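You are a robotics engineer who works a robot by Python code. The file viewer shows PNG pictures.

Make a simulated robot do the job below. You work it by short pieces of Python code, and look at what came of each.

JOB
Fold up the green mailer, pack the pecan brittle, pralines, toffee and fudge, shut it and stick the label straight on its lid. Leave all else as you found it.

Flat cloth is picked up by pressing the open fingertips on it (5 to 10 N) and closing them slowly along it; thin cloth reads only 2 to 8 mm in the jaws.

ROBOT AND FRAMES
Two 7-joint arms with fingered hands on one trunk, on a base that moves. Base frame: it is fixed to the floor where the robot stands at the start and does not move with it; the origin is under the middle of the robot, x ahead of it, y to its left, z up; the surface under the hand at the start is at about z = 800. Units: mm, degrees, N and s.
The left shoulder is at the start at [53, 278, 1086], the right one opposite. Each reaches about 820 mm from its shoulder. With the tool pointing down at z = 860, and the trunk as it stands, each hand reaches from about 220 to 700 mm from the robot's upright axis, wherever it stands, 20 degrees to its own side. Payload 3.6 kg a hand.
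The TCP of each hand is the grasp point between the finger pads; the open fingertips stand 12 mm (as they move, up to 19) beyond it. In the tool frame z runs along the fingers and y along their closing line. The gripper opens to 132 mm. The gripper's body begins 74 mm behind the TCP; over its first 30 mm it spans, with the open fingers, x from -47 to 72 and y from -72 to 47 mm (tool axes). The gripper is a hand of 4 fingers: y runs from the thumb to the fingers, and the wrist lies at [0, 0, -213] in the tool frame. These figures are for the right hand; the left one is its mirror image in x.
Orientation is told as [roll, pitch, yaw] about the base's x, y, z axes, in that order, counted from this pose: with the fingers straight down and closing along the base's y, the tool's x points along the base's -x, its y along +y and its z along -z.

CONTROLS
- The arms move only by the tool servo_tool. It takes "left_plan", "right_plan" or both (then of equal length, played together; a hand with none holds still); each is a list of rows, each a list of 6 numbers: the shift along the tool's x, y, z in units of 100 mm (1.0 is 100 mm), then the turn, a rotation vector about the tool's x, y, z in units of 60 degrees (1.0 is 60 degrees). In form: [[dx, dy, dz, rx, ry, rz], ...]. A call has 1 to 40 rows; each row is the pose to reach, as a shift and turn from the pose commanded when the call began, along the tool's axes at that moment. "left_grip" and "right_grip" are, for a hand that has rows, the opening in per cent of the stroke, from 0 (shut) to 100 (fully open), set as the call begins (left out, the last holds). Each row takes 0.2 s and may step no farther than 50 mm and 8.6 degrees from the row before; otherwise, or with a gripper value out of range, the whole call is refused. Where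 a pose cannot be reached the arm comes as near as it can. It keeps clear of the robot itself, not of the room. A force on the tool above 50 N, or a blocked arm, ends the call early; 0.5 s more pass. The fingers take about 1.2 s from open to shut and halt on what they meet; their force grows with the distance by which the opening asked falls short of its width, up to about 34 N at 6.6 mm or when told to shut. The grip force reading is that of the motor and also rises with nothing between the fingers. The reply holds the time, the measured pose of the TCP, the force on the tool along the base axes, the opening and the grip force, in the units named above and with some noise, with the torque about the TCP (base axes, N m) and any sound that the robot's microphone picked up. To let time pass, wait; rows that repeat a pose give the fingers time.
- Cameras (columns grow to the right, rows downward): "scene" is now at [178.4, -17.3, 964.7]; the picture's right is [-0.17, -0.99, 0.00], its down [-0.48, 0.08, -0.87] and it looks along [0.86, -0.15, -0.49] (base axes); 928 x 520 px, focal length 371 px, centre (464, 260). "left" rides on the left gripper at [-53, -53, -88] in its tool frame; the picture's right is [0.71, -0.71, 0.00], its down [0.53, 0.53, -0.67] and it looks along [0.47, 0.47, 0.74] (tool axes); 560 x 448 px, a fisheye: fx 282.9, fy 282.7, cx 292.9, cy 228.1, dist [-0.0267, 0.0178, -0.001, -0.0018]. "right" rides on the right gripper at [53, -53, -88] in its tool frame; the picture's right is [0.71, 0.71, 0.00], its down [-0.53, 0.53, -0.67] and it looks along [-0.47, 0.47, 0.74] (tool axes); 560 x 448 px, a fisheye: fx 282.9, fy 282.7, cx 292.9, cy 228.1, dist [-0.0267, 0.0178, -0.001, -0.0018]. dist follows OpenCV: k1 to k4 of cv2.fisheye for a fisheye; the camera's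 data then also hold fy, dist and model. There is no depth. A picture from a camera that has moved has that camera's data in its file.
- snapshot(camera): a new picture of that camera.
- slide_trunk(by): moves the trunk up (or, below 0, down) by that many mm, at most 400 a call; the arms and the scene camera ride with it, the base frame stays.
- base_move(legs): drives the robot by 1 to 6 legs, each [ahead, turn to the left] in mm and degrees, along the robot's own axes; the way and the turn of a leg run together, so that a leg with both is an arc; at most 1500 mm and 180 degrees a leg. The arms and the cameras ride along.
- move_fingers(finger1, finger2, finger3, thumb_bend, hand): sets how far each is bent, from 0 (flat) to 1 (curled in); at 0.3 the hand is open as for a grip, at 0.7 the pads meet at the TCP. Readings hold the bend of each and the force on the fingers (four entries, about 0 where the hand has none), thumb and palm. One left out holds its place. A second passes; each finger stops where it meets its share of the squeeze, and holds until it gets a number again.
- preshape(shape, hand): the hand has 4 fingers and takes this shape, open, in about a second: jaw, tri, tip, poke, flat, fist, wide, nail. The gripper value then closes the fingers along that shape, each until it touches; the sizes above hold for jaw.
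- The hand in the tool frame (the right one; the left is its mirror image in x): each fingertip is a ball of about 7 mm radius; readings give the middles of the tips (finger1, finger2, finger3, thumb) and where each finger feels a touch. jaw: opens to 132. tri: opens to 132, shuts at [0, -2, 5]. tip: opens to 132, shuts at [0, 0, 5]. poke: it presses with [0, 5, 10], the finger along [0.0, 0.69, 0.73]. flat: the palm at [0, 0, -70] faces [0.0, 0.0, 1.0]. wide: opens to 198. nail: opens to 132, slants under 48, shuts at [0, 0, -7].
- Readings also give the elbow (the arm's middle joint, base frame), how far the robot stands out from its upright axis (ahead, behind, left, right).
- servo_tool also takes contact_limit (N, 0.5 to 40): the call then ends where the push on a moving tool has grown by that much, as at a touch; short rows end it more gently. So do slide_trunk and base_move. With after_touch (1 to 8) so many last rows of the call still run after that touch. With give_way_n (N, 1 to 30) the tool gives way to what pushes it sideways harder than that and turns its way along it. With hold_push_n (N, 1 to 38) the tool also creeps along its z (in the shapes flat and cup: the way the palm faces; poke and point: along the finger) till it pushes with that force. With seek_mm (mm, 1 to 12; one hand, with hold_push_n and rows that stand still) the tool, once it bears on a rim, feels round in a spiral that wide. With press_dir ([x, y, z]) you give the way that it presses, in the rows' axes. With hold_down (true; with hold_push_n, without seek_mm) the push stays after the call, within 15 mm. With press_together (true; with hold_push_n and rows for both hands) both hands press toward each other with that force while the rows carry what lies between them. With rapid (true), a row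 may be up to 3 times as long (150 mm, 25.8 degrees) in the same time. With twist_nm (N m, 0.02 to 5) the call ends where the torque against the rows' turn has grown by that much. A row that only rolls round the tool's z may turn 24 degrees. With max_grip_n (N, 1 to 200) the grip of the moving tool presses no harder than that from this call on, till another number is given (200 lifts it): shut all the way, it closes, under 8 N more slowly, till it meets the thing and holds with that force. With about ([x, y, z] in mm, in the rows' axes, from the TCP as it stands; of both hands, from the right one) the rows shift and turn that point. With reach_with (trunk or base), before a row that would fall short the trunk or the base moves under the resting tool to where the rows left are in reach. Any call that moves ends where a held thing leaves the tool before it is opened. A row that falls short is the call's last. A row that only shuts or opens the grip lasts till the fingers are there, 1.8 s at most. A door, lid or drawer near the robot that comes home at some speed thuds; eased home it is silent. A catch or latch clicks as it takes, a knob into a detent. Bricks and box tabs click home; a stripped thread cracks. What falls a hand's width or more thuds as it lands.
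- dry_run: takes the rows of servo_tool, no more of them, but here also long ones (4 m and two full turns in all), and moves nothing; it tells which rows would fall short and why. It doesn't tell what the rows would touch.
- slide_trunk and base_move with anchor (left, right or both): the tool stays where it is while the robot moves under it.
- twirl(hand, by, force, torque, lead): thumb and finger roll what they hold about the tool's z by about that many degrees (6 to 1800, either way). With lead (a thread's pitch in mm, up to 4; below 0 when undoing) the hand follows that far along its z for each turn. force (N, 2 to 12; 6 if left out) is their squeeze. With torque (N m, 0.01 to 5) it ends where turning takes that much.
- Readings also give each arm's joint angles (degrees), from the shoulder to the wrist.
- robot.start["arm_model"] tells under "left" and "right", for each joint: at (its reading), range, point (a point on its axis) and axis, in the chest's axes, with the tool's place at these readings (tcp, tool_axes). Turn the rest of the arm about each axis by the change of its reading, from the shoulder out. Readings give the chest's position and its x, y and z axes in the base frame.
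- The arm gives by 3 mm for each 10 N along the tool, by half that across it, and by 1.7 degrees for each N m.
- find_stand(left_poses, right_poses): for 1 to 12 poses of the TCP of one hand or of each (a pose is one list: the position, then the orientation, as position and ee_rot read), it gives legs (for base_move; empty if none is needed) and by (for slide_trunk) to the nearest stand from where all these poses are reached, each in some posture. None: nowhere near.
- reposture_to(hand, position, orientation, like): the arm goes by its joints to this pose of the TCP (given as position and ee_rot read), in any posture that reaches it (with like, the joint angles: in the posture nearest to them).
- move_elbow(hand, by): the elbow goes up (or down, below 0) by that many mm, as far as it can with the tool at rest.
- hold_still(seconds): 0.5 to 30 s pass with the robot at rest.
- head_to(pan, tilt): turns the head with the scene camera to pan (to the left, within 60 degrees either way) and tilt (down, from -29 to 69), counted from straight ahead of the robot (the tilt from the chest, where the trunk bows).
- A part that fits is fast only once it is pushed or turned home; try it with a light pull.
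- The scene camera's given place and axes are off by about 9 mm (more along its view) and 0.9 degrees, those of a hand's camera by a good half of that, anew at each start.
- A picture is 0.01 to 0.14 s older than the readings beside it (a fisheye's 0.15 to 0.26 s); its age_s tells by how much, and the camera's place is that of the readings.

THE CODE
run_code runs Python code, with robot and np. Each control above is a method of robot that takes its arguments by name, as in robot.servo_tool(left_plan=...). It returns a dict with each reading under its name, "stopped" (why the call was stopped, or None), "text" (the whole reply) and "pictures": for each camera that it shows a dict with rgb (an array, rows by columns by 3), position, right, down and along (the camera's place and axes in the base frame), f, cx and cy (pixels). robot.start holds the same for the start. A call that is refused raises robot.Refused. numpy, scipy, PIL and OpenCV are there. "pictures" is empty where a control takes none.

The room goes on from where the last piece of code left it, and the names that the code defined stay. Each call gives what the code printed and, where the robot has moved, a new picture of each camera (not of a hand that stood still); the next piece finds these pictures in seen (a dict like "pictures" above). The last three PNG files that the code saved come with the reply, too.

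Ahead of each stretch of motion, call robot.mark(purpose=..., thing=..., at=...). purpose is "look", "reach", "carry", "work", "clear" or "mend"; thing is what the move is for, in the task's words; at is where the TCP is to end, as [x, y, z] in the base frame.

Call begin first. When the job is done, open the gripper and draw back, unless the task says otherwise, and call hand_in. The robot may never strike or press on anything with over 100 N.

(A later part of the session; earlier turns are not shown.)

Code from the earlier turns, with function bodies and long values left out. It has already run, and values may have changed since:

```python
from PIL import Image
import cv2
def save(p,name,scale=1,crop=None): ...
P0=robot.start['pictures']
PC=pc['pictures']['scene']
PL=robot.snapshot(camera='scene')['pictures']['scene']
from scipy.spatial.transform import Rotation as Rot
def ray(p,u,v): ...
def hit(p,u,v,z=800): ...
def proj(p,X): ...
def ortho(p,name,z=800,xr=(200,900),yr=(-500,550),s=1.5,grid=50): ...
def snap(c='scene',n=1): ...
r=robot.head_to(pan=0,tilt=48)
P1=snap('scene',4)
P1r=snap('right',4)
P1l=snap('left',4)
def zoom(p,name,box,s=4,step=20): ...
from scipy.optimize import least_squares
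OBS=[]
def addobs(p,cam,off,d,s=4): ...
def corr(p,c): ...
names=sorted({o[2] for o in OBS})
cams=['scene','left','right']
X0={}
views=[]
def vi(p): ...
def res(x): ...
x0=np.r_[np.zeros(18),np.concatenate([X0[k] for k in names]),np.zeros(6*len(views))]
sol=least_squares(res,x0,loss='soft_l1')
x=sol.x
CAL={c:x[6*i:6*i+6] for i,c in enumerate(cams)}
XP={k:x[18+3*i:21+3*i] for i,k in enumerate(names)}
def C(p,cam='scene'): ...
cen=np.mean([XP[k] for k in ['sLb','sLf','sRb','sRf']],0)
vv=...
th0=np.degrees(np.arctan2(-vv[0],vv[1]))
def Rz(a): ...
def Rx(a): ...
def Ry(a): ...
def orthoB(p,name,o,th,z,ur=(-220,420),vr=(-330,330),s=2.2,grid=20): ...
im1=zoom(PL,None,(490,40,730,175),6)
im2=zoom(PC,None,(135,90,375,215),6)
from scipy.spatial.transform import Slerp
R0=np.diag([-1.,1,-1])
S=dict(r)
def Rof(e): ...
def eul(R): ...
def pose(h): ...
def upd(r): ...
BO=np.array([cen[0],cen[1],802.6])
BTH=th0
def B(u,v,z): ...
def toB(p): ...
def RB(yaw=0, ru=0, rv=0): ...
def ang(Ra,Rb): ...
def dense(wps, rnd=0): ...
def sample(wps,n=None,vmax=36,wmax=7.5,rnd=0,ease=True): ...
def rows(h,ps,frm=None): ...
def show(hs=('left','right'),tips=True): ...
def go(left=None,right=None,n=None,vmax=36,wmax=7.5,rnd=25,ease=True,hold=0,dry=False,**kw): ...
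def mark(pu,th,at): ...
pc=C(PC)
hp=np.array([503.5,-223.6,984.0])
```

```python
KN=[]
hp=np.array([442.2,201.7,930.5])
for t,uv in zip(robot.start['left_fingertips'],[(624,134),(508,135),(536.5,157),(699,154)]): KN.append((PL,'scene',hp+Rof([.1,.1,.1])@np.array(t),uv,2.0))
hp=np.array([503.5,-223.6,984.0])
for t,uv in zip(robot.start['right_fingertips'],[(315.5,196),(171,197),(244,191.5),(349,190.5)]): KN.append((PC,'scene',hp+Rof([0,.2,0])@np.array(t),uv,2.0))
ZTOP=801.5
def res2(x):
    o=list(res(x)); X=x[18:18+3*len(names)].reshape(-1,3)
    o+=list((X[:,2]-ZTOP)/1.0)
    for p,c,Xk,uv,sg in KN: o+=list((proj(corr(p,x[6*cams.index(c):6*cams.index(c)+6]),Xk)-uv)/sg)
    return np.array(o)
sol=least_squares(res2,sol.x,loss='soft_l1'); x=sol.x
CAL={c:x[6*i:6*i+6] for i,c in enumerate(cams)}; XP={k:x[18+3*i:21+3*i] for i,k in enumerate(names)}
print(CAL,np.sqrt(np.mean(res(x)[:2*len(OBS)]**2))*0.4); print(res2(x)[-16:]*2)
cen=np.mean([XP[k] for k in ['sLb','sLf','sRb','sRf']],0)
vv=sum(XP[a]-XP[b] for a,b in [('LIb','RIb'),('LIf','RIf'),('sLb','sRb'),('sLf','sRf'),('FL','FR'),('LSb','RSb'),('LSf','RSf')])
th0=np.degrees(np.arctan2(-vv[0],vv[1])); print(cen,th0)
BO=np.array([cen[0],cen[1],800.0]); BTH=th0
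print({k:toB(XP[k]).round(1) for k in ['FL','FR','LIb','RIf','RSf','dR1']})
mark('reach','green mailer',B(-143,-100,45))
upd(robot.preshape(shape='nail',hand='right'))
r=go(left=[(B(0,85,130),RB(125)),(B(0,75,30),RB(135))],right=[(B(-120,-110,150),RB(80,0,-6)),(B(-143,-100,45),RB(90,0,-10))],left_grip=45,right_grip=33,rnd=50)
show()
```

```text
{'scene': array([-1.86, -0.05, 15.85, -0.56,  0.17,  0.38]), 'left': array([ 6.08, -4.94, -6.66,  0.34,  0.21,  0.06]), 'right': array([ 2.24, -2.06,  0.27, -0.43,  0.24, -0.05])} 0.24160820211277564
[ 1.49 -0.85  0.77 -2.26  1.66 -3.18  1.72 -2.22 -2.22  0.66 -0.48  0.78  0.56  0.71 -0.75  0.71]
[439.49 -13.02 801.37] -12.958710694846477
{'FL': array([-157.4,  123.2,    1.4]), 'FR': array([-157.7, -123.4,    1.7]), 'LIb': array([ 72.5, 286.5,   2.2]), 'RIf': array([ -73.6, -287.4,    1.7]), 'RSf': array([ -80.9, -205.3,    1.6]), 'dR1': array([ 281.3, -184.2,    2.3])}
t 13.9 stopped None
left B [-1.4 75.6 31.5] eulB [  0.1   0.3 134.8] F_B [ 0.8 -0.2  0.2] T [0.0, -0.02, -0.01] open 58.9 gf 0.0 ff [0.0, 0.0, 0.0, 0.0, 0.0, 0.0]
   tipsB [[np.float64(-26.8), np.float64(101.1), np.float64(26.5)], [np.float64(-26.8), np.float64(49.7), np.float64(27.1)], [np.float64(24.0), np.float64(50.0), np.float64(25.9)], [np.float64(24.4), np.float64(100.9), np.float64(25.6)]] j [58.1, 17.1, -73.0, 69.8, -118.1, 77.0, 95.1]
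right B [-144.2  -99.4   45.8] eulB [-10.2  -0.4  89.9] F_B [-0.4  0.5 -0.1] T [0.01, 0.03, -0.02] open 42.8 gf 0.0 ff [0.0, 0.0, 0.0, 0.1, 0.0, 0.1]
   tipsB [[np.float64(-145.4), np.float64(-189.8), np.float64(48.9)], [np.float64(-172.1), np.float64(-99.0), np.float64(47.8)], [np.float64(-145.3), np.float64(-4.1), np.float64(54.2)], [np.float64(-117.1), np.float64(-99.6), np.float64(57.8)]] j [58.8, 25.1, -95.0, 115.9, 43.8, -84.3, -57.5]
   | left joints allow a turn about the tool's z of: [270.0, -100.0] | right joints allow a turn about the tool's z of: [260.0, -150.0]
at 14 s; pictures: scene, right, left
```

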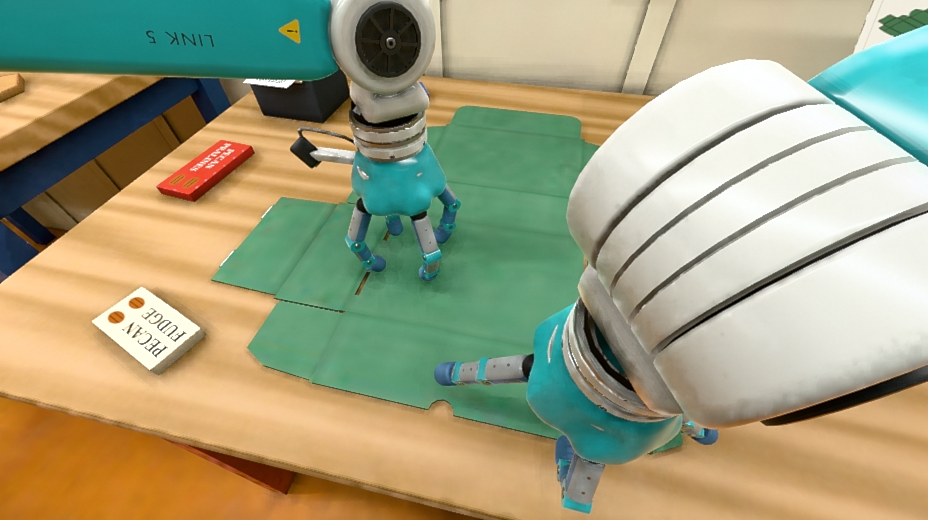

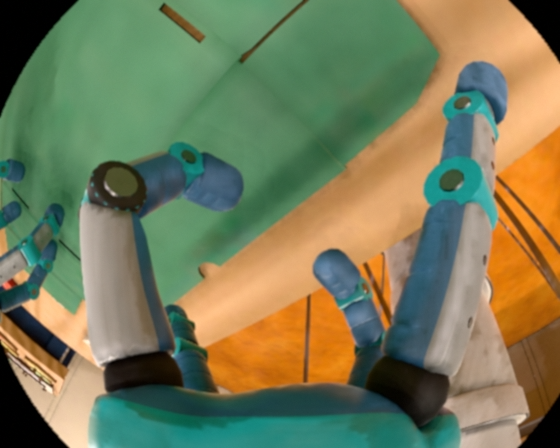

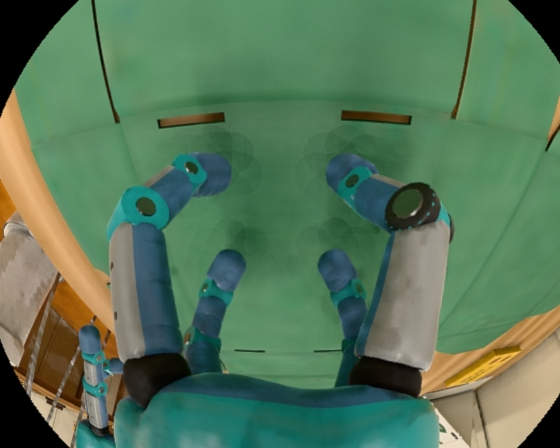

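```python
def show(hs=('left','right'),tips=True):
    print('t',S['time_s'],'stopped',S.get('stopped'))
    for h in hs:
        p,R=pose(h)
        print(h,'B',toB(p).round(1),'eulB',eul(Rz(-BTH)@R).round(1),'F_B',(Rz(-BTH)@np.array(S[h+'_wrist_force'])).round(1),'T',(Rz(-BTH)@np.array(S[h+'_torque'])).round(2),'open',S[h+'_opening'],'gf',S[h+'_grasp_force'],'ff',S[h+'_finger forces'])
        if tips: print('   tipsB',[toB(p+R@np.array(t)).round(1).tolist() for t in S[h+'_fingertips']],'j',S[h+'_joint angles'])
    known=('time_s','left_','right_','trunk','robot x','stands','chest','head','left joints','right joints')
    ex=[l for l in S['text'].split('\n') if not l.startswith(known) or 'touch' in l or 'mean' in l]
    if ex: print('   |',' | '.join(ex))
def tipsB(h):
    p,R=pose(h); return np.array([toB(p+R@np.array(t)) for t in S[h+'_fingertips']])
print(S['right_fingertips'],S['right_bend'],S['left_fingertips'],S['left_bend'])
pr=snap('right',3); pl=snap('left',3); ps=snap('scene',3)
zoom(pr,'a.png',(70,120,420,380),4)
p,R=pose('right'); q=C(pr,'right')
def inplane(q,p,R,u,v,ax,val):
    d=R.T@ray(q,u,v); o=R.T@(q['position']-p); return o+d*(val-o[ax])/d[ax]
for nm,uv,xx in [('pip',(121,184),11),('dip',(188.5,156),8),('tip',(224,189),0),('f2dip',(360,294),8),('f2tip',(332,268),0)]:
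    print(nm,inplane(q,p,R,*uv,0,xx))
orthoB(C(pl,'left'),'b.png',BO,BTH,801.5,ur=(-180,180),vr=(-150,220),s=3)
orthoB(C(pr,'right'),'c.png',BO,BTH,801.5,ur=(-230,-30),vr=(-230,50),s=4)
```

```text
[[90.3, 0.3, -3.8], [-0.4, 27.1, -6.9], [-95.4, 0.0, -7.9], [0.0, -28.8, -7.0]] [0.11, 0.61, 0.06, 0.49] [[-36.0, 0.1, 4.8], [0.5, 36.3, 4.5], [36.0, 0.0, 5.8], [0.2, -36.1, 5.8]] [0.52, 0.52, 0.52, 0.52]
pip [ 11.   -59.07 -41.81]
dip [  8.   -48.84 -13.26]
tip [  0.   -30.97  -4.61]
f2dip [  8.    35.05 -20.81]
f2tip [ 0.   28.46 -5.5 ]
at 14 s; pictures: a.png, b.png, c.png
```

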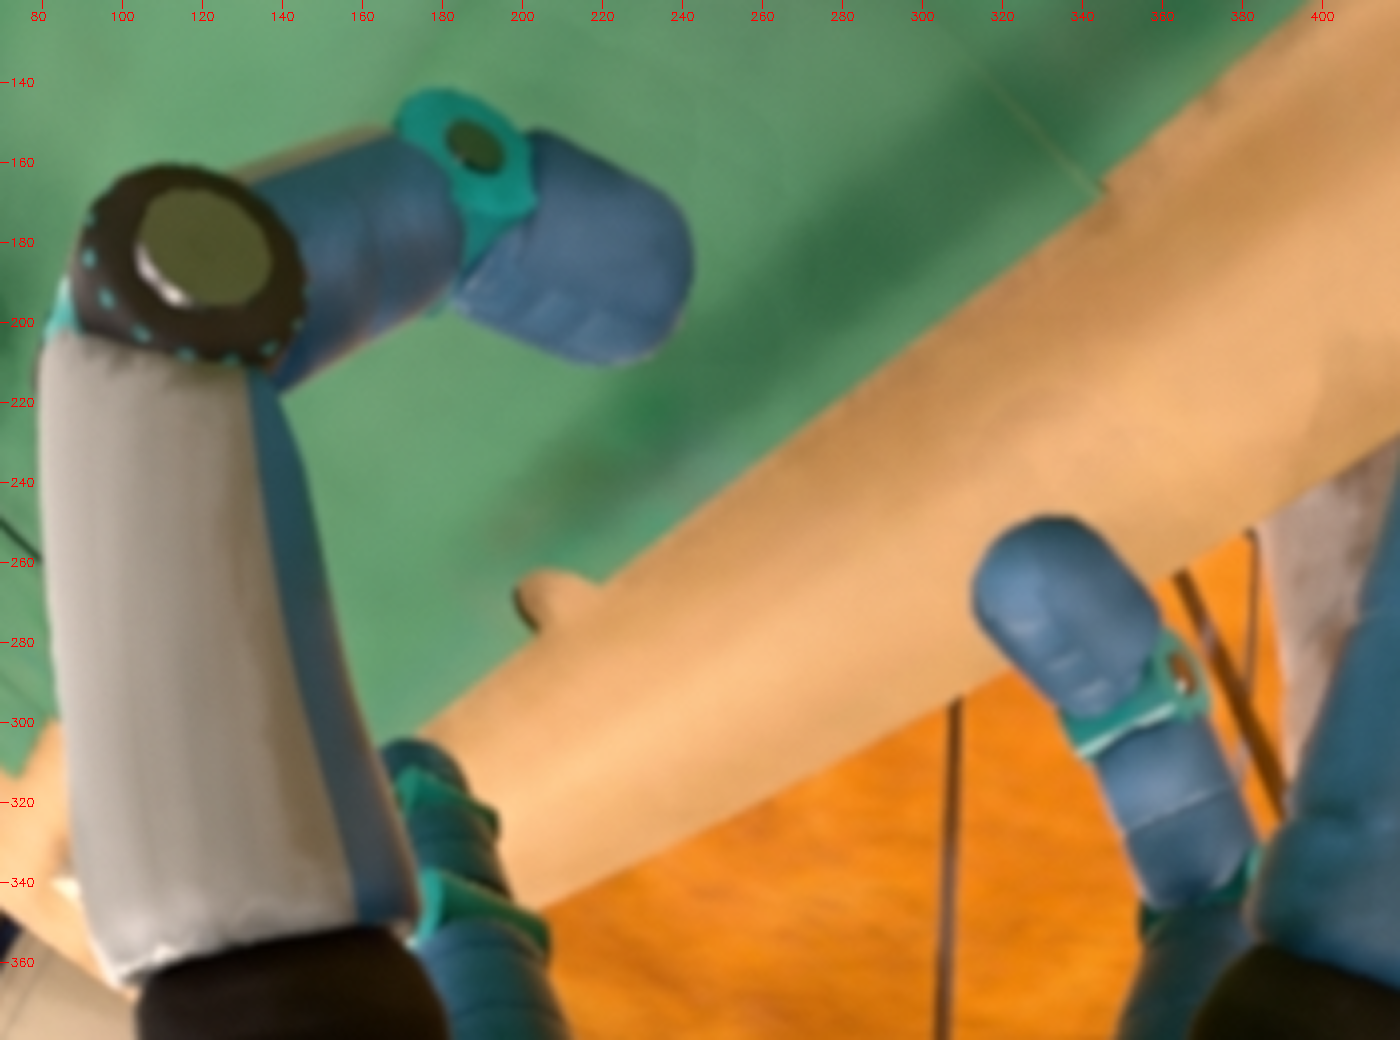

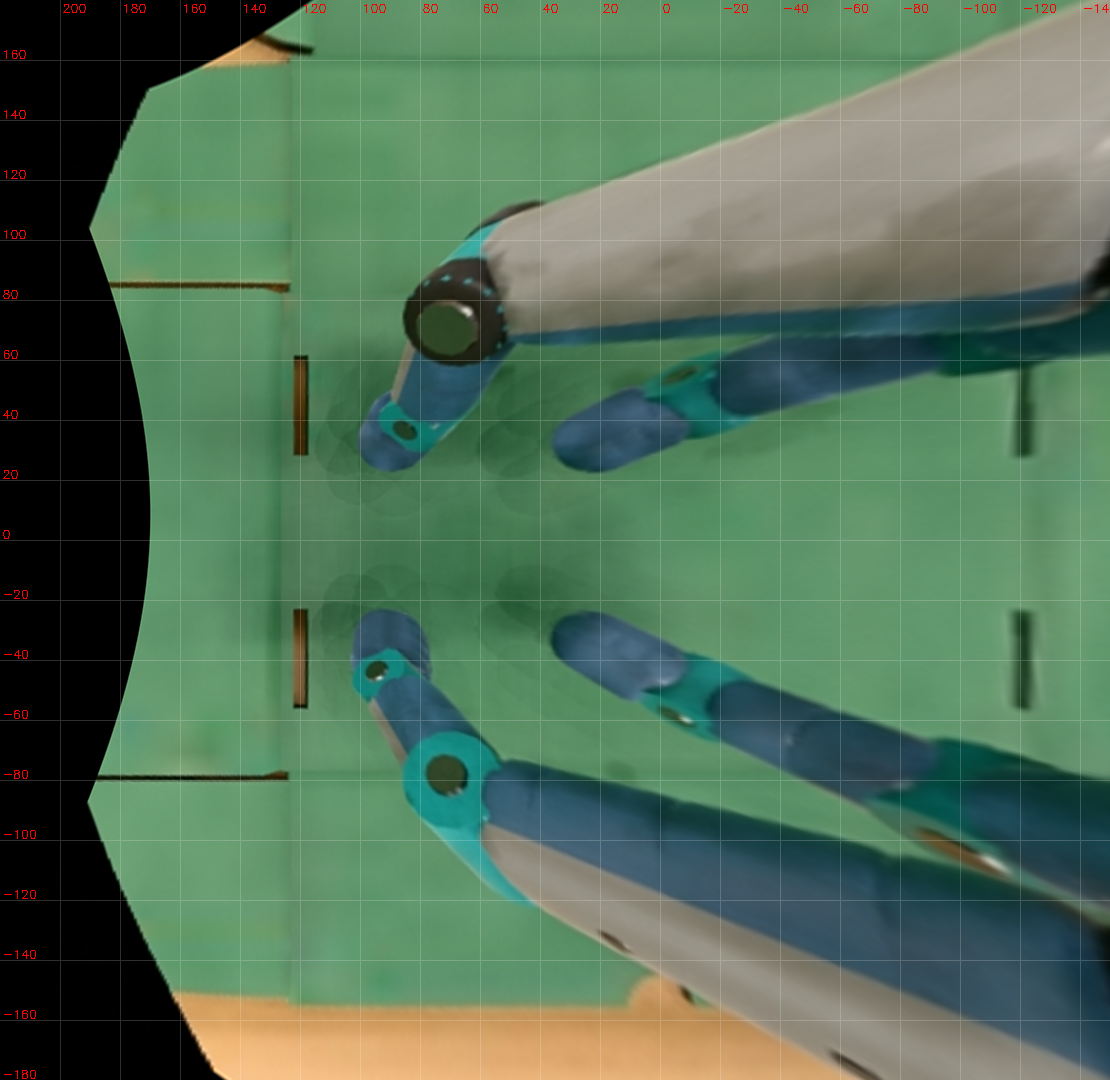

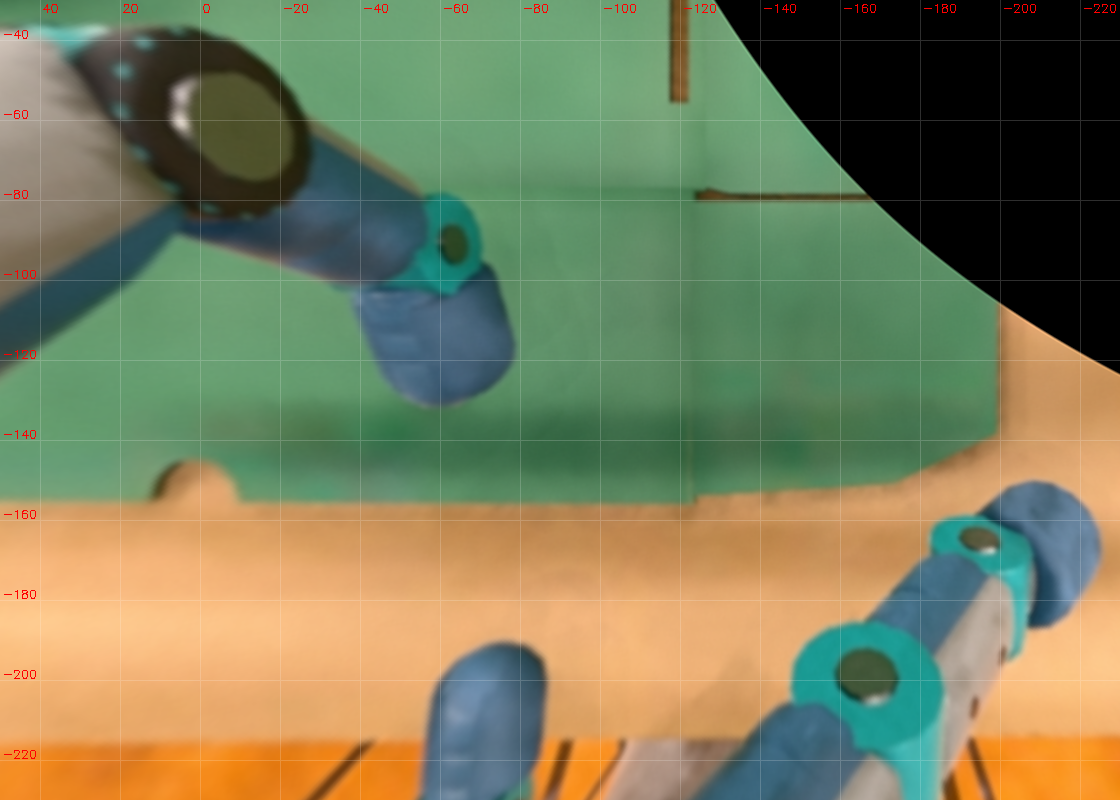

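```python
BO=BO+Rz(BTH)@np.array([2.0,0,0])
def tipat(h,i,P,R):  # TCP pose that puts fingertip i's middle at P
    return (P-R@np.array(S[h+'_fingertips'][i]),R)
mark('work','green mailer',B(0,75,13))
Rr=RB(90,0,-12)
go(left=[(B(0,75,17),RB(135))],right=[tipat('right',1,B(-176,-108,18),Rr)],vmax=14)
upd(robot.servo_tool(left_plan=[[0,0,0,0,0,0]]*3,hold_push_n=12,hold_down=True)); show(['left'])
mark('reach','front wall of the mailer',tipat('right',1,B(-176,-108,7),Rr)[0])
go(right=[tipat('right',1,B(-176,-108,3),Rr)],vmax=2,ease=False,contact_limit=2.5); show()
print(S['text'])
```

```text
t 16.4 stopped None
left B [-1.3 72.9 15.6] eulB [  0.   -0.1 135.1] F_B [-1.3  1.9 14.4] T [0.03 0.13 0.  ] open 59.7 gf 0.1 ff [5.8, 3.1, 4.1, 0.0, 0.5, 0.1]
   tipsB [[-27.2, 98.9, 11.1], [-26.6, 46.9, 11.1], [24.1, 47.5, 9.7], [24.3, 98.3, 9.8]] j [57.6, 14.7, -73.6, 64.7, -118.5, 75.3, 93.4]
   | left_mean force: [-0.86, 1.89, 10.78] | left_touch: [[-37.0, 0.6, 12.5], [0.2, 36.0, 13.1], [35.9, -0.3, 12.1], [1.2, -38.9, 11.8]] | right_mean force: [0.15, 0.04, -0.01]
t 18.9 stopped stopped in row 8 (right hand): the force on the tool changed by as much as was asked; the commanded pose now lies on the row's line, as far along as the tool got
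left B [-1.3 72.9 16. ] eulB [  0.    0.  135.1] F_B [-0.9  1.8 12.6] T [-0.01  0.07  0.05] open 59.0 gf 0.0 ff [5.3, 1.8, 5.5, 0.0, 0.1, 0.0]
   tipsB [[-27.2, 98.8, 11.4], [-26.6, 46.9, 11.5], [24.2, 47.5, 10.2], [24.3, 98.3, 10.2]] j [57.7, 14.7, -73.6, 64.8, -118.6, 75.3, 93.6]
right B [-147.6 -108.2    5.3] eulB [-11.7   0.   90. ] F_B [ 0.6 -0.3  3.2] T [-0.    0.06  0.02] open 42.4 gf 0.1 ff [0.0, 2.9, 0.1, 0.0, 0.0, 0.0]
   tipsB [[-148.8, -198.5, 9.0], [-175.9, -107.9, 6.3], [-149.2, -12.8, 13.0], [-120.9, -108.2, 18.0]] j [55.3, 24.2, -99.2, 111.3, 37.5, -80.8, -57.3]
   | left_touch: [[-37.4, 0.0, 12.8], [0.4, 35.3, 12.9], [36.2, 0.1, 13.2], -] | right_touch: [-, [0.0, 29.8, -0.9], -, -] | stopped in row 8 (right hand): the force on the tool changed by as much as was asked; the commanded pose now lies on the row's line, as far along as the tool got
time_s: 18.9
left_position: [456.5, 57.9, 816.0]
left_ee_rot: [0.0, 0.0, 122.1]
left_wrist_force: [-0.5, 2.0, 12.6]
left_still pressing with: 12
left_torque: [0.01, 0.07, 0.05]
left_opening: 59.0
left_grasp_force: 0.0
left_shape: jaw
left_bend: [0.52, 0.52, 0.52, 0.52]
left_finger forces: [5.3, 1.8, 5.5, 0.0, 0.1, 0.0]
left_fingertips: [[-36.6, -0.1, 4.6], [0.5, 36.3, 4.5], [36.0, 0.0, 5.8], [0.2, -36.1, 5.8]]
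left_touch: [[-37.4, 0.0, 12.8], [0.4, 35.3, 12.9], [36.2, 0.1, 13.2], -]
left_joint angles: [57.7, 14.7, -73.6, 64.8, -118.6, 75.3, 93.6]
left_elbow: [304.3, 287.9, 1116.9]
right_position: [273.3, -85.8, 805.3]
right_ee_rot: [-11.7, 0.0, 77.0]
right_wrist_force: [0.5, -0.4, 3.2]
right_torque: [0.01, 0.06, 0.02]
right_opening: 42.4
right_grasp_force: 0.1
right_shape: nail
right_bend: [0.11, 0.62, 0.06, 0.49]
right_finger forces: [0.0, 2.9, 0.1, 0.0, 0.0, 0.0]
right_fingertips: [[90.3, 0.3, -3.8], [-0.3, 27.5, -6.7], [-95.4, 0.0, -7.9], [0.0, -28.8, -7.0]]
right_touch: [-, [0.0, 29.8, -0.9], -, -]
right_joint angles: [55.3, 24.2, -99.2, 111.3, 37.5, -80.8, -57.3]
right_elbow: [291.9, -343.1, 1110.5]
right joints allow a turn about the tool's z of: [260.0, -150.0]
trunk travel left (down, up): [-549.0, 126.0]
robot x, y, heading: [2.0, -0.8, 0.1]
stands out: [519.0, 250.0, 360.0, 407.0]
chest position: [1.2, -0.8, 1271.3]
chest axes: [[1.0, 0.0, -0.0038], [0.0, 1.0, -0.0001], [0.0038, 0.0001, 1.0]]
head pan, tilt: [0.1, 48.1]
stopped in row 8 (right hand): the force on the tool changed by as much as was asked; the commanded pose now lies on the row's line, as far along as the tool got
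at 19 s; pictures: scene, right, left
```

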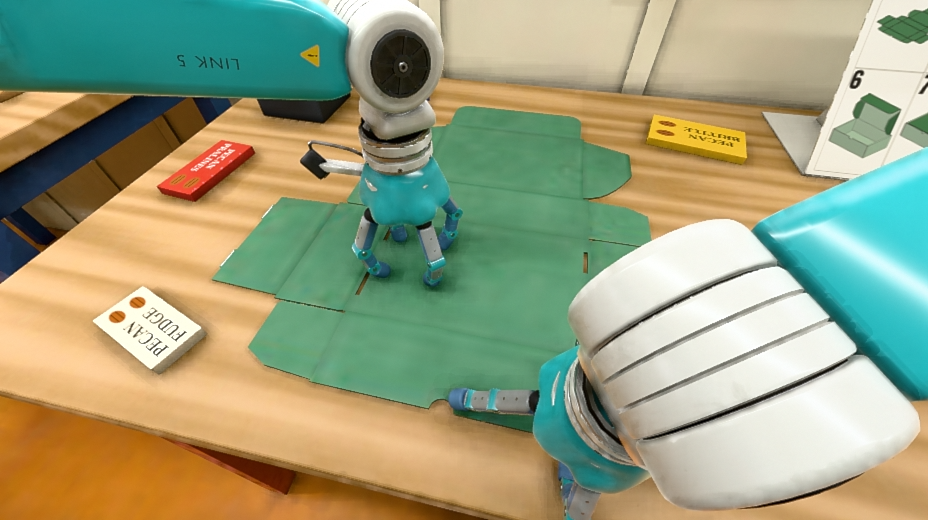

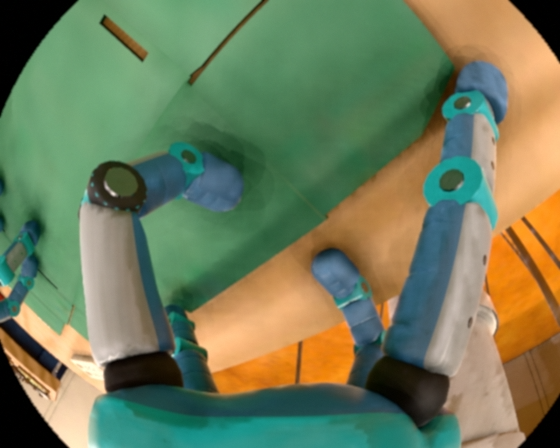

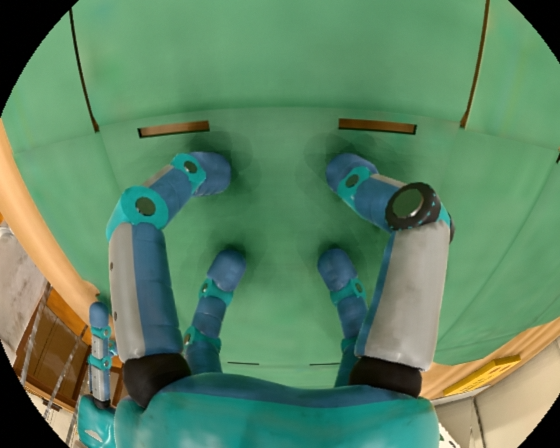

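```python
Rr=RB(90,-1.3,-10)
T=tipat('right',1,B(-159.5,-110,6.5),Rr)
mark('work','front wall of the mailer',T[0])
go(right=[T],vmax=4,ease=False,contact_limit=7,hold=2); show(['right'])
pr=snap('right',3); zoom(pr,'a.png',(230,170,430,330),6)
```

```text
t 20.8 stopped None
right B [-133.5 -110.6    3.9] eulB [-9.8  1.4 90.3] F_B [-3.7  0.1  4.6] T [ 0.01  0.15 -0.01] open 47.4 gf 0.1 ff [0.0, 5.9, 0.0, 0.0, 0.0, 0.1]
   tipsB [[-134.1, -200.8, 9.8], [-164.7, -110.4, 4.4], [-135.3, -15.0, 9.4], [-106.4, -110.2, 15.7]] j [56.7, 25.2, -97.9, 108.8, 42.3, -78.8, -61.5]
   | left_mean force: [-0.84, 2.18, 11.74] | left_touch: [[-35.3, -0.3, 13.3], [0.3, 36.1, 13.8], [37.9, -0.3, 12.4], -] | right_mean force: [-3.15, 1.38, 5.18] | right_touch: [-, [0.0, 29.5, -1.0], -, -]
at 21 s; pictures: scene, right, a.png
```

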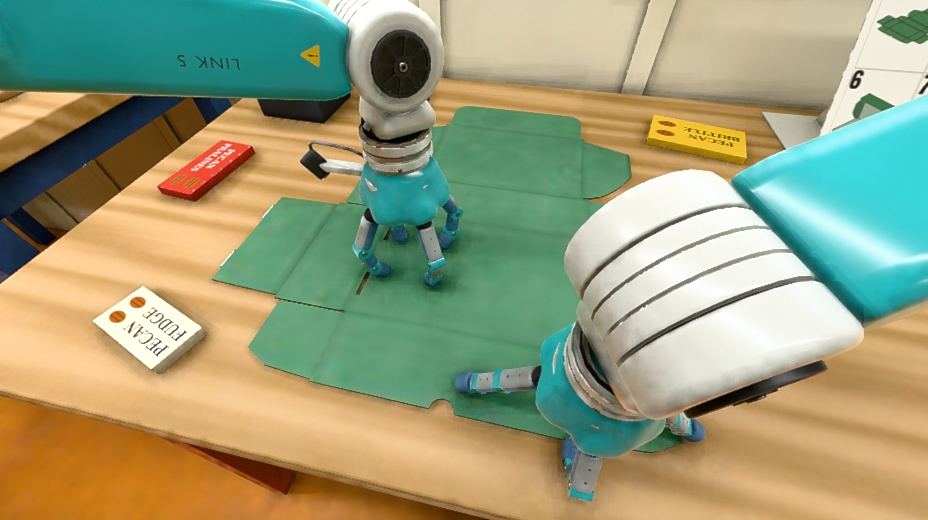

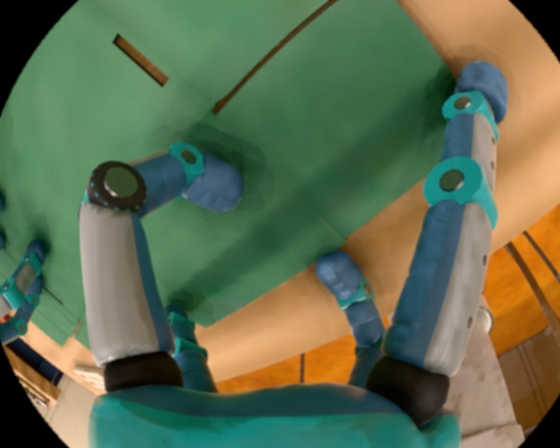

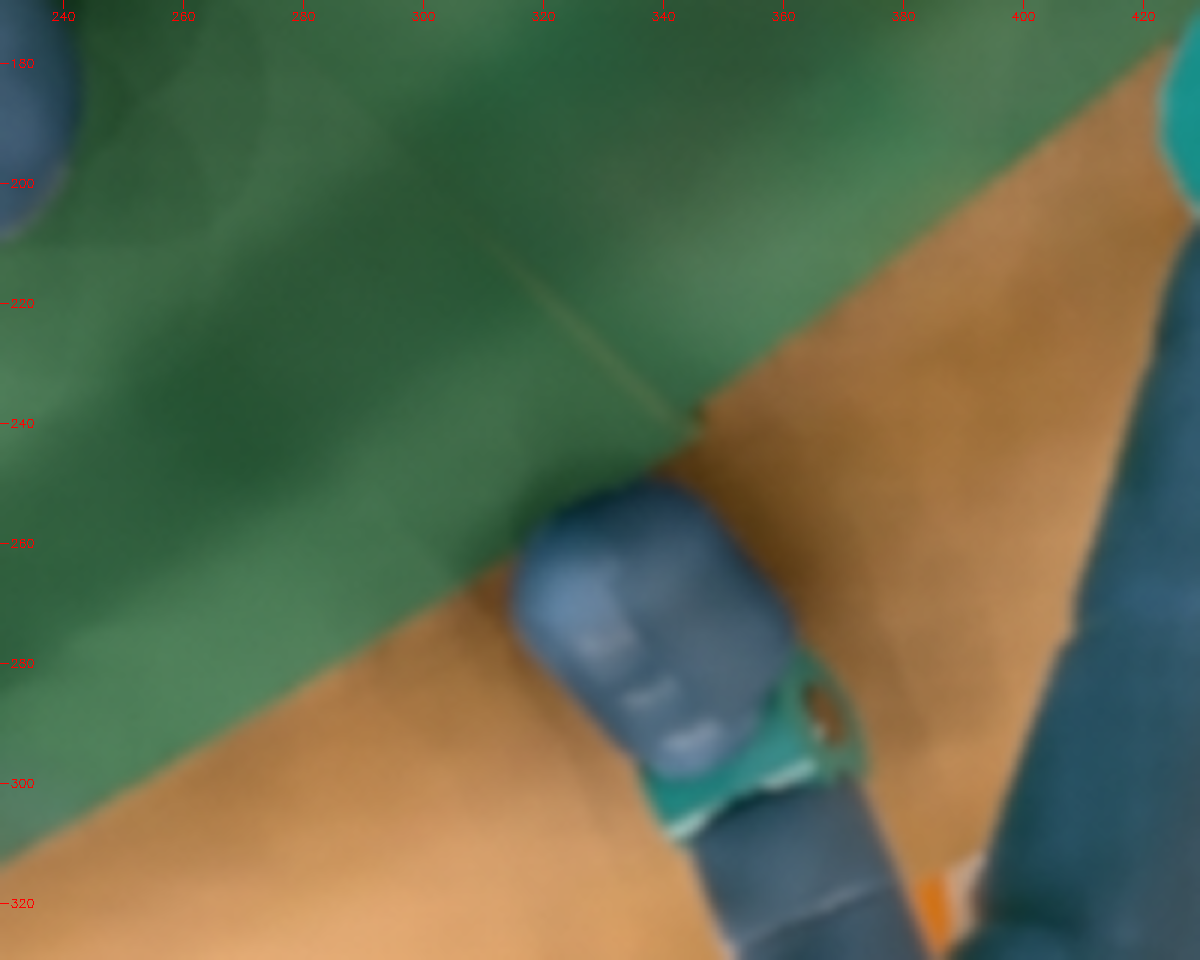

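```python
def rel(h,d,dR=None):
    p,R=pose(h); return (p+Rz(BTH)@np.array(d,float), R if dR is None else Rz(BTH)@dR@Rz(-BTH)@R)
go(right=[rel('right',(6,0,0.3))],vmax=2,ease=False,contact_limit=7,hold=2); show(['right']); print(S['right_fingertips'])
pr=snap('right',3); zoom(pr,'a.png',(230,170,430,330),6)
```

```text
t 22.5 stopped None
right B [-128.6 -111.1    4.9] eulB [-9.9  1.5 90.4] F_B [-5.1 -1.3  3.5] T [0.03 0.15 0.04] open 43.0 gf 0.1 ff [0.0, 7.1, 0.0, 0.0, 0.1, 0.0]
   tipsB [[-129.0, -201.3, 11.0], [-158.1, -112.1, 7.2], [-130.6, -15.5, 10.2], [-101.4, -110.6, 16.7]] j [56.9, 25.5, -97.8, 108.2, 42.6, -78.2, -62.2]
   | left_mean force: [2.26, -0.4, 10.76] | left_touch: [[-34.8, -0.2, 12.5], [-1.2, 36.6, 13.0], [36.3, 0.4, 13.4], -] | right_mean force: [-5.75, 0.0, 4.12] | right_touch: [-, [-1.4, 25.6, -2.2], -, -]
[[90.3, 0.3, -3.8], [0.9, 28.7, -7.3], [-95.4, 0.0, -7.9], [0.0, -28.8, -7.0]]
at 22 s; pictures: scene, right, a.png
```

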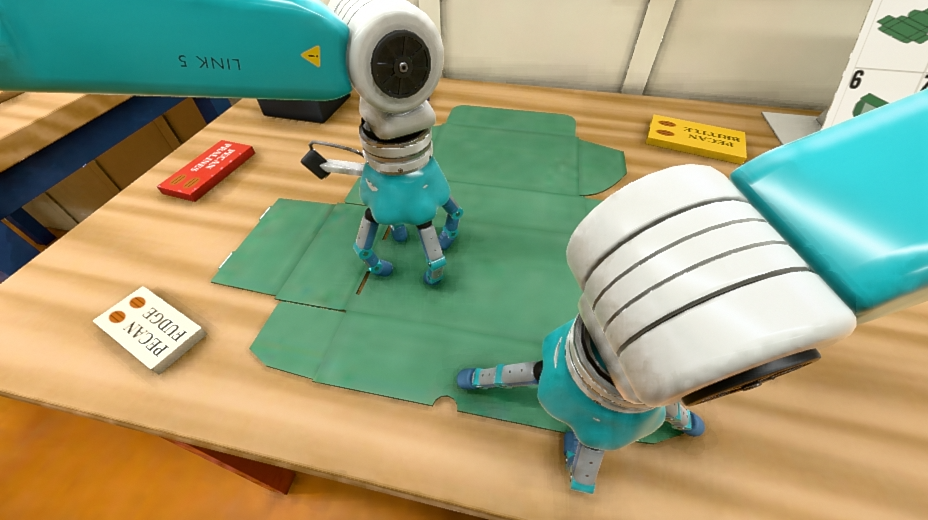

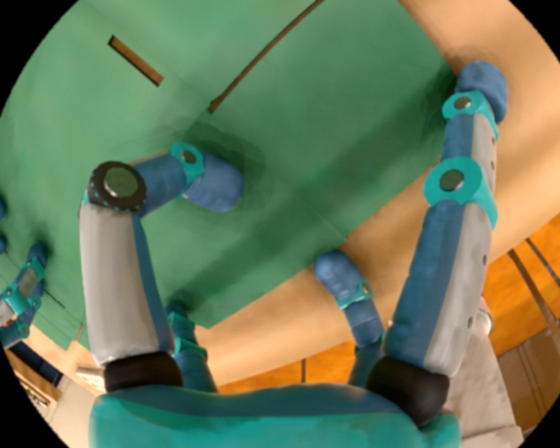

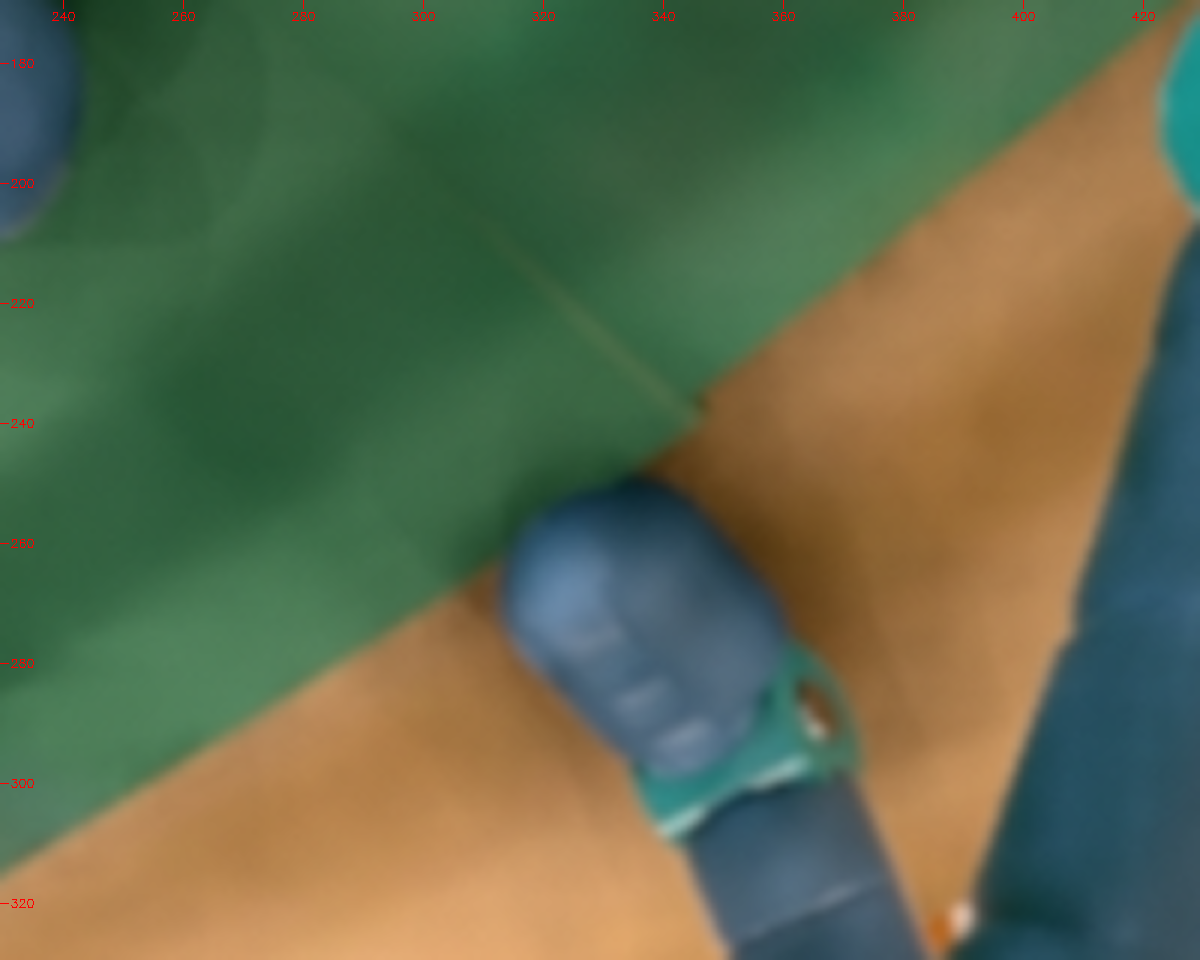

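```python
go(right=[rel('right',(1.0,0,5)),rel('right',(2,0,12))],vmax=2,rnd=0,ease=False); show(); print(S['right_fingertips'])
pr=snap('right',3); zoom(pr,'a.png',(230,170,430,330),6)
```

```text
t 24.4 stopped None
left B [ 0.9 74.3 15.7] eulB [  0.1  -0.1 135.2] F_B [ 1.8 -0.6 10.8] T [-0.02  0.18 -0.02] open 59.6 gf 0.0 ff [4.9, 5.2, 1.3, 0.0, 0.0, 0.0]
   tipsB [[-24.3, 99.3, 11.0], [-24.3, 48.2, 11.3], [27.4, 47.6, 10.5], [26.5, 99.7, 9.8]] j [57.8, 14.5, -73.5, 64.3, -118.4, 75.2, 93.1]
right B [-123.2 -110.9   16.6] eulB [-10.3   1.4  90.3] F_B [-0.4 -0.6  0.3] T [ 0.    0.03 -0.01] open 41.8 gf 0.2 ff [0.1, 0.0, 0.0, 0.0, 0.1, 0.0]
   tipsB [[-123.8, -201.1, 22.5], [-151.4, -110.8, 20.1], [-125.1, -15.3, 22.0], [-96.1, -110.5, 28.6]] j [58.0, 26.3, -97.0, 109.8, 43.4, -79.3, -62.0]
   | left_touch: [[-36.4, -0.3, 13.5], [-0.4, 35.4, 13.2], [36.5, -0.8, 12.9], -]
[[90.3, 0.3, -3.8], [-0.1, 27.1, -8.5], [-95.4, 0.0, -7.9], [0.0, -28.8, -7.0]]
at 24 s; pictures: scene, right, a.png
```

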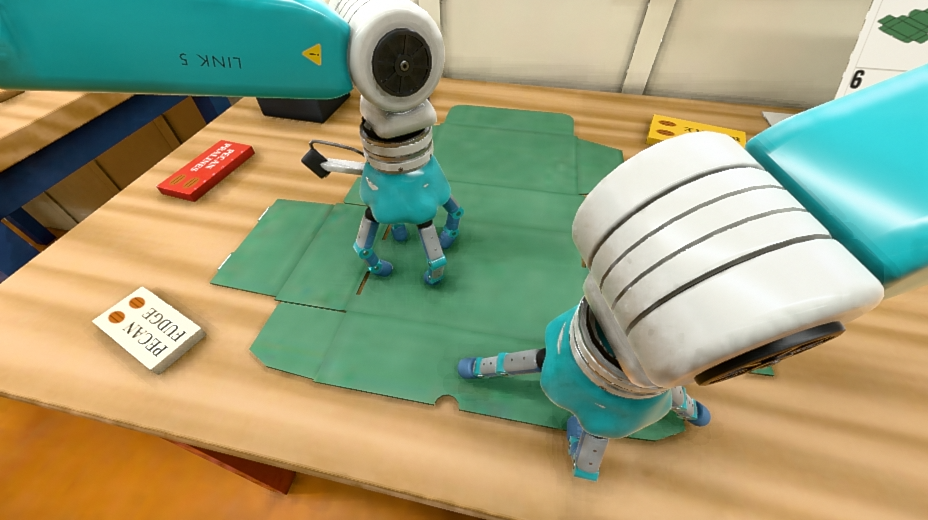

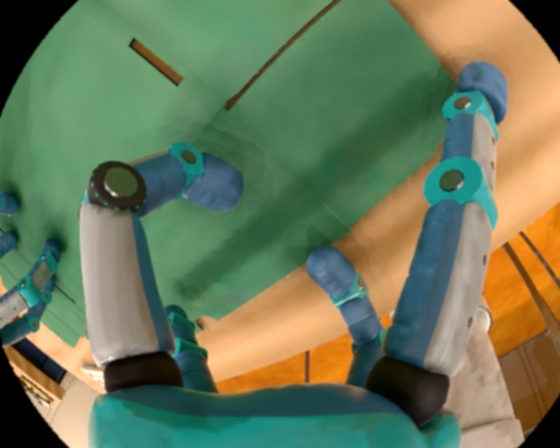

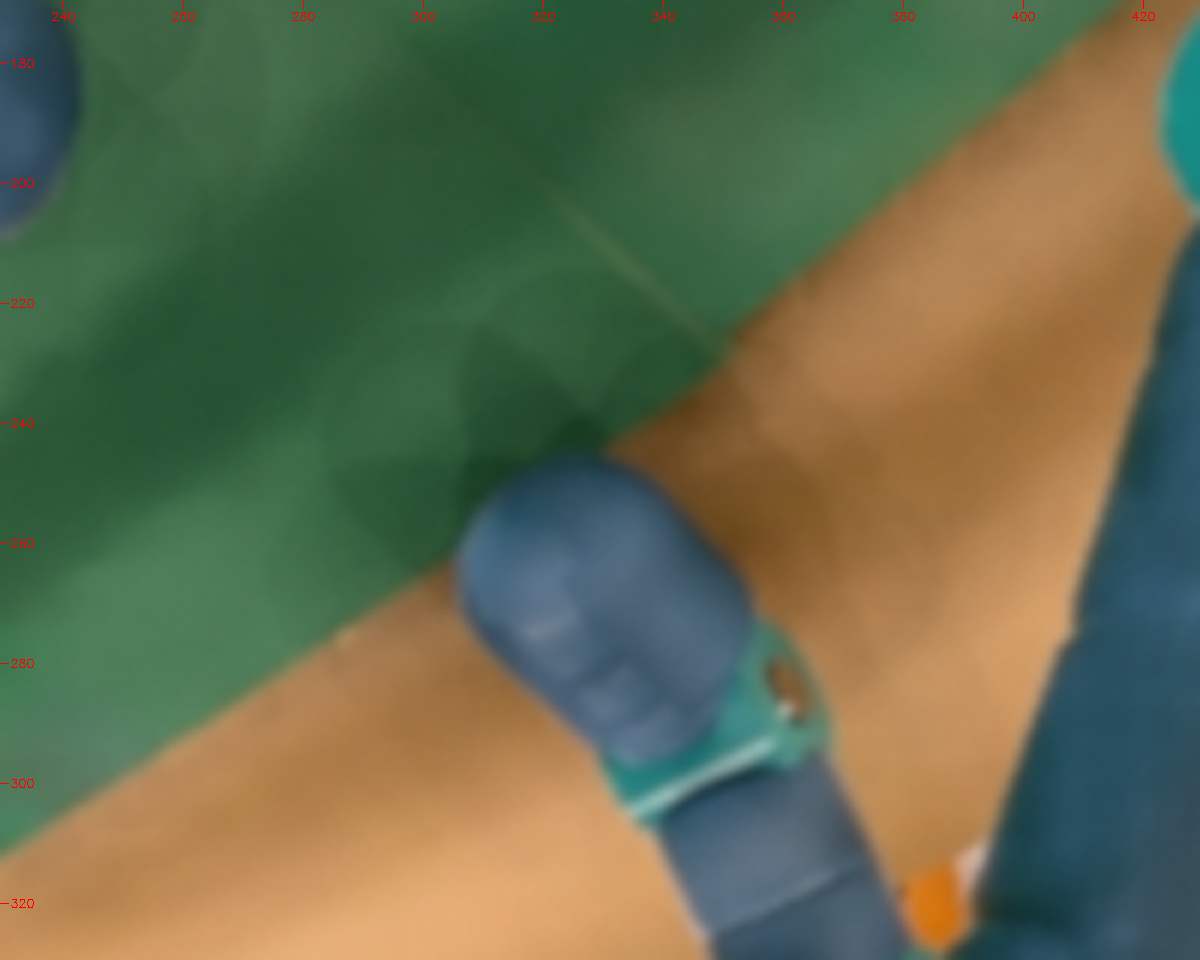

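```python
TH=1.5
def mir(P): return [(u,-v) for u,v in P]
earF=[(-81.5,123.3),(-82,193),(-85,197.5),(-139,197.5),(-152,172.5),(-155.5,123.3)]
earB=[(-u,v) for u,v in earF]
dust=[(161,115.3),(163,126),(170,140),(184,155),(203,170),(226,184),(281,184),(306,115.3)]
side=[(-80.6,126.8),(-80.6,205),(80.6,205),(80.6,126.8)]
strip=[(-77,205),(-77,211.5),(77,211.5),(77,205)]
inner=[(-77,211.5),(-73.4,287),(-57,287),(-56,290.3),(-28,290.3),(-27,287),(27,287),(28,290.3),(56,290.3),(57,287),(73.4,287),(77,211.5)]
PAN={'base':(None,None,[(-80.3,-126.8),(-80.3,126.8),(80.3,126.8),(80.3,-126.8)]),
 'F':('base',('u',-80.3,-1),[(-80.3,-123.3),(-157.5,-123.3),(-157.5,-11),(-150,-8),(-146.5,0),(-150,8),(-157.5,11),(-157.5,123.3),(-80.3,123.3)]),
 'Bk':('base',('u',80.3,1),[(80.3,-123.3),(157.5,-123.3),(157.5,123.3),(80.3,123.3)]),
 'lid':('Bk',('u',157.5,1),[(157.5,-115.3),(313,-115.3),(313,115.3),(157.5,115.3)]),
 'tuck':('lid',('u',313,1),[(313,-110),(366,-110),(380,-104),(386,-90),(386,90),(380,104),(366,110),(313,110)])}
for s,sg,m in(('L',1,lambda P:P),('R',-1,mir)):
    PAN['eF'+s]=('F',('v',123.3*sg,sg),m(earF)); PAN['eB'+s]=('Bk',('v',123.3*sg,sg),m(earB)); PAN['d'+s]=('lid',('v',115.3*sg,sg),m(dust))
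    PAN['S'+s]=('base',('v',126.8*sg,sg),m(side)); PAN['T'+s]=('S'+s,('v',205*sg,sg),m(strip)); PAN['I'+s]=('T'+s,('v',211.5*sg,sg),m(inner))
def panT(A,name):
    par,h,_=PAN[name]
    if par is None:
        T=np.eye(4); T[:3,:3]=Rz(A['th'])@Ry(A.get('pitch',0))@Rx(A.get('roll',0)); T[:3,3]=[A['x'],A['y'],A.get('z',800)]; return T
    a=A.get(name,0); c=np.array([h[1],0,TH/2]) if h[0]=='u' else np.array([0,h[1],TH/2])
    R=Ry(-a*h[2]) if h[0]=='u' else Rx(a*h[2])
    T=np.eye(4); T[:3,:3]=R; T[:3,3]=c-R@c
    return panT(A,par)@T
def pt(A,name,u,v,w=TH): return (panT(A,name)@np.array([u,v,w,1.]))[:3]
SLOTS=[[(u+a,v+b) for a,b in((-16,-2.2),(-16,2.2),(16,2.2),(16,-2.2))] for u in(-42,42) for v in(-120,120)]
def overlay(p,cam,A,name,box=None,s=2,only=None,pts=()):
    q=C(p,cam); h,w=p['rgb'].shape[:2]; box=box or(0,0,w,h)
    im=zoom(p,None,box,s,20 if s>=3 else 50)
    polys=[(k,PAN[k][2]) for k in PAN if only is None or k in only]+[('base',sl) for sl in SLOTS]
    ov=im.copy()
    for k,P in polys:
        T=panT(A,k); P=np.array(P+P[:1],float)
        D=np.concatenate([np.linspace(a,b,max(2,int(np.linalg.norm(a-b)/6))) for a,b in zip(P[:-1],P[1:])])
        W=np.c_[D,np.full(len(D),TH)]@T[:3,:3].T+T[:3,3]
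        ok=((W-q['position'])@q['along'])>(10 if cam=='scene' else 0)
        uv=(proj(q,W)-box[:2])*s
        for i in range(len(uv)-1):
            if ok[i] and ok[i+1] and np.abs(uv[i:i+2]).max()<1e4: cv2.line(ov,tuple((uv[i]*16-8).astype(int)),tuple((uv[i+1]*16-8).astype(int)),(255,0,255),1,cv2.LINE_AA,4)
    im=cv2.addWeighted(im,0.35,ov,0.65,0)
    for X in pts:
        uv=(proj(q,X)-box[:2])*s; cv2.circle(im,tuple(uv.astype(int)),4,(255,255,0),1)
    if name: Image.fromarray(im).save(name)
    return im
def fitA(A,free,obs,prior=None,verbose=True):
    # obs: (pic,cam,panel,u,v,px,py)
    def f(x):
        a=dict(A); a.update(zip(free,x))
        o=[proj(C(p,c),pt(a,k,u,v))-[px,py] for p,c,k,u,v,px,py in obs]
        return np.r_[np.concatenate(o),[(xx-A.get(k,0))/(prior or {}).get(k,300) for k,xx in zip(free,x)]]
    s=least_squares(f,[A.get(k,0) for k in free],loss='soft_l1'); a=dict(A); a.update({k:float(v) for k,v in zip(free,s.x)})
    if verbose: print({k:round(a[k],1) for k in free},'res',f(s.x)[:2*len(obs)].round(1))
    return a
A=dict(x=BO[0],y=BO[1],th=BTH)
ps=snap('scene',3)
A=fitA(A,['x','y','th'],[(ps,'scene','IL',-73.4,287,210.5,282.5),(ps,'scene','IL',73.4,287,278,199.5),(ps,'scene','eFL',-139,197.5,250,349.5),(ps,'scene','F',-157.5,123.3,313,381.5),(ps,'scene','F',-157.5,-11,458.5,410)])
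overlay(ps,'scene',A,'a.png',(180,80,720,470),3)
# table edge from the earlier pictures
q=C(P1)
E=[hit(q,u,v,800) for u,v in[(190,438),(290,464)]]
print([toB(e) for e in E])
zoom(P1,'b.png',(0,370,560,520),3)
for k in ('left','right'): print(S[k+'_position'])
print(toB([2,-1,800]),toB([A['x'],A['y'],800]))
```

```text
{'x': 443.8, 'y': -13.3, 'th': -11.2} res [-0.5  0.1  0.2 -0.5  0.1 -0.2  0.1  0.1  0.1  0.1]
[array([-223.99,  196.95,    0.  ]), array([-223.43,  106.13,    0.  ])]
[459.0, 58.7, 815.7]
[296.5, -93.9, 816.6]
[-431.04  -86.4     0.  ] [2.23 0.64 0.  ]
at 24 s; pictures: a.png, b.png
```

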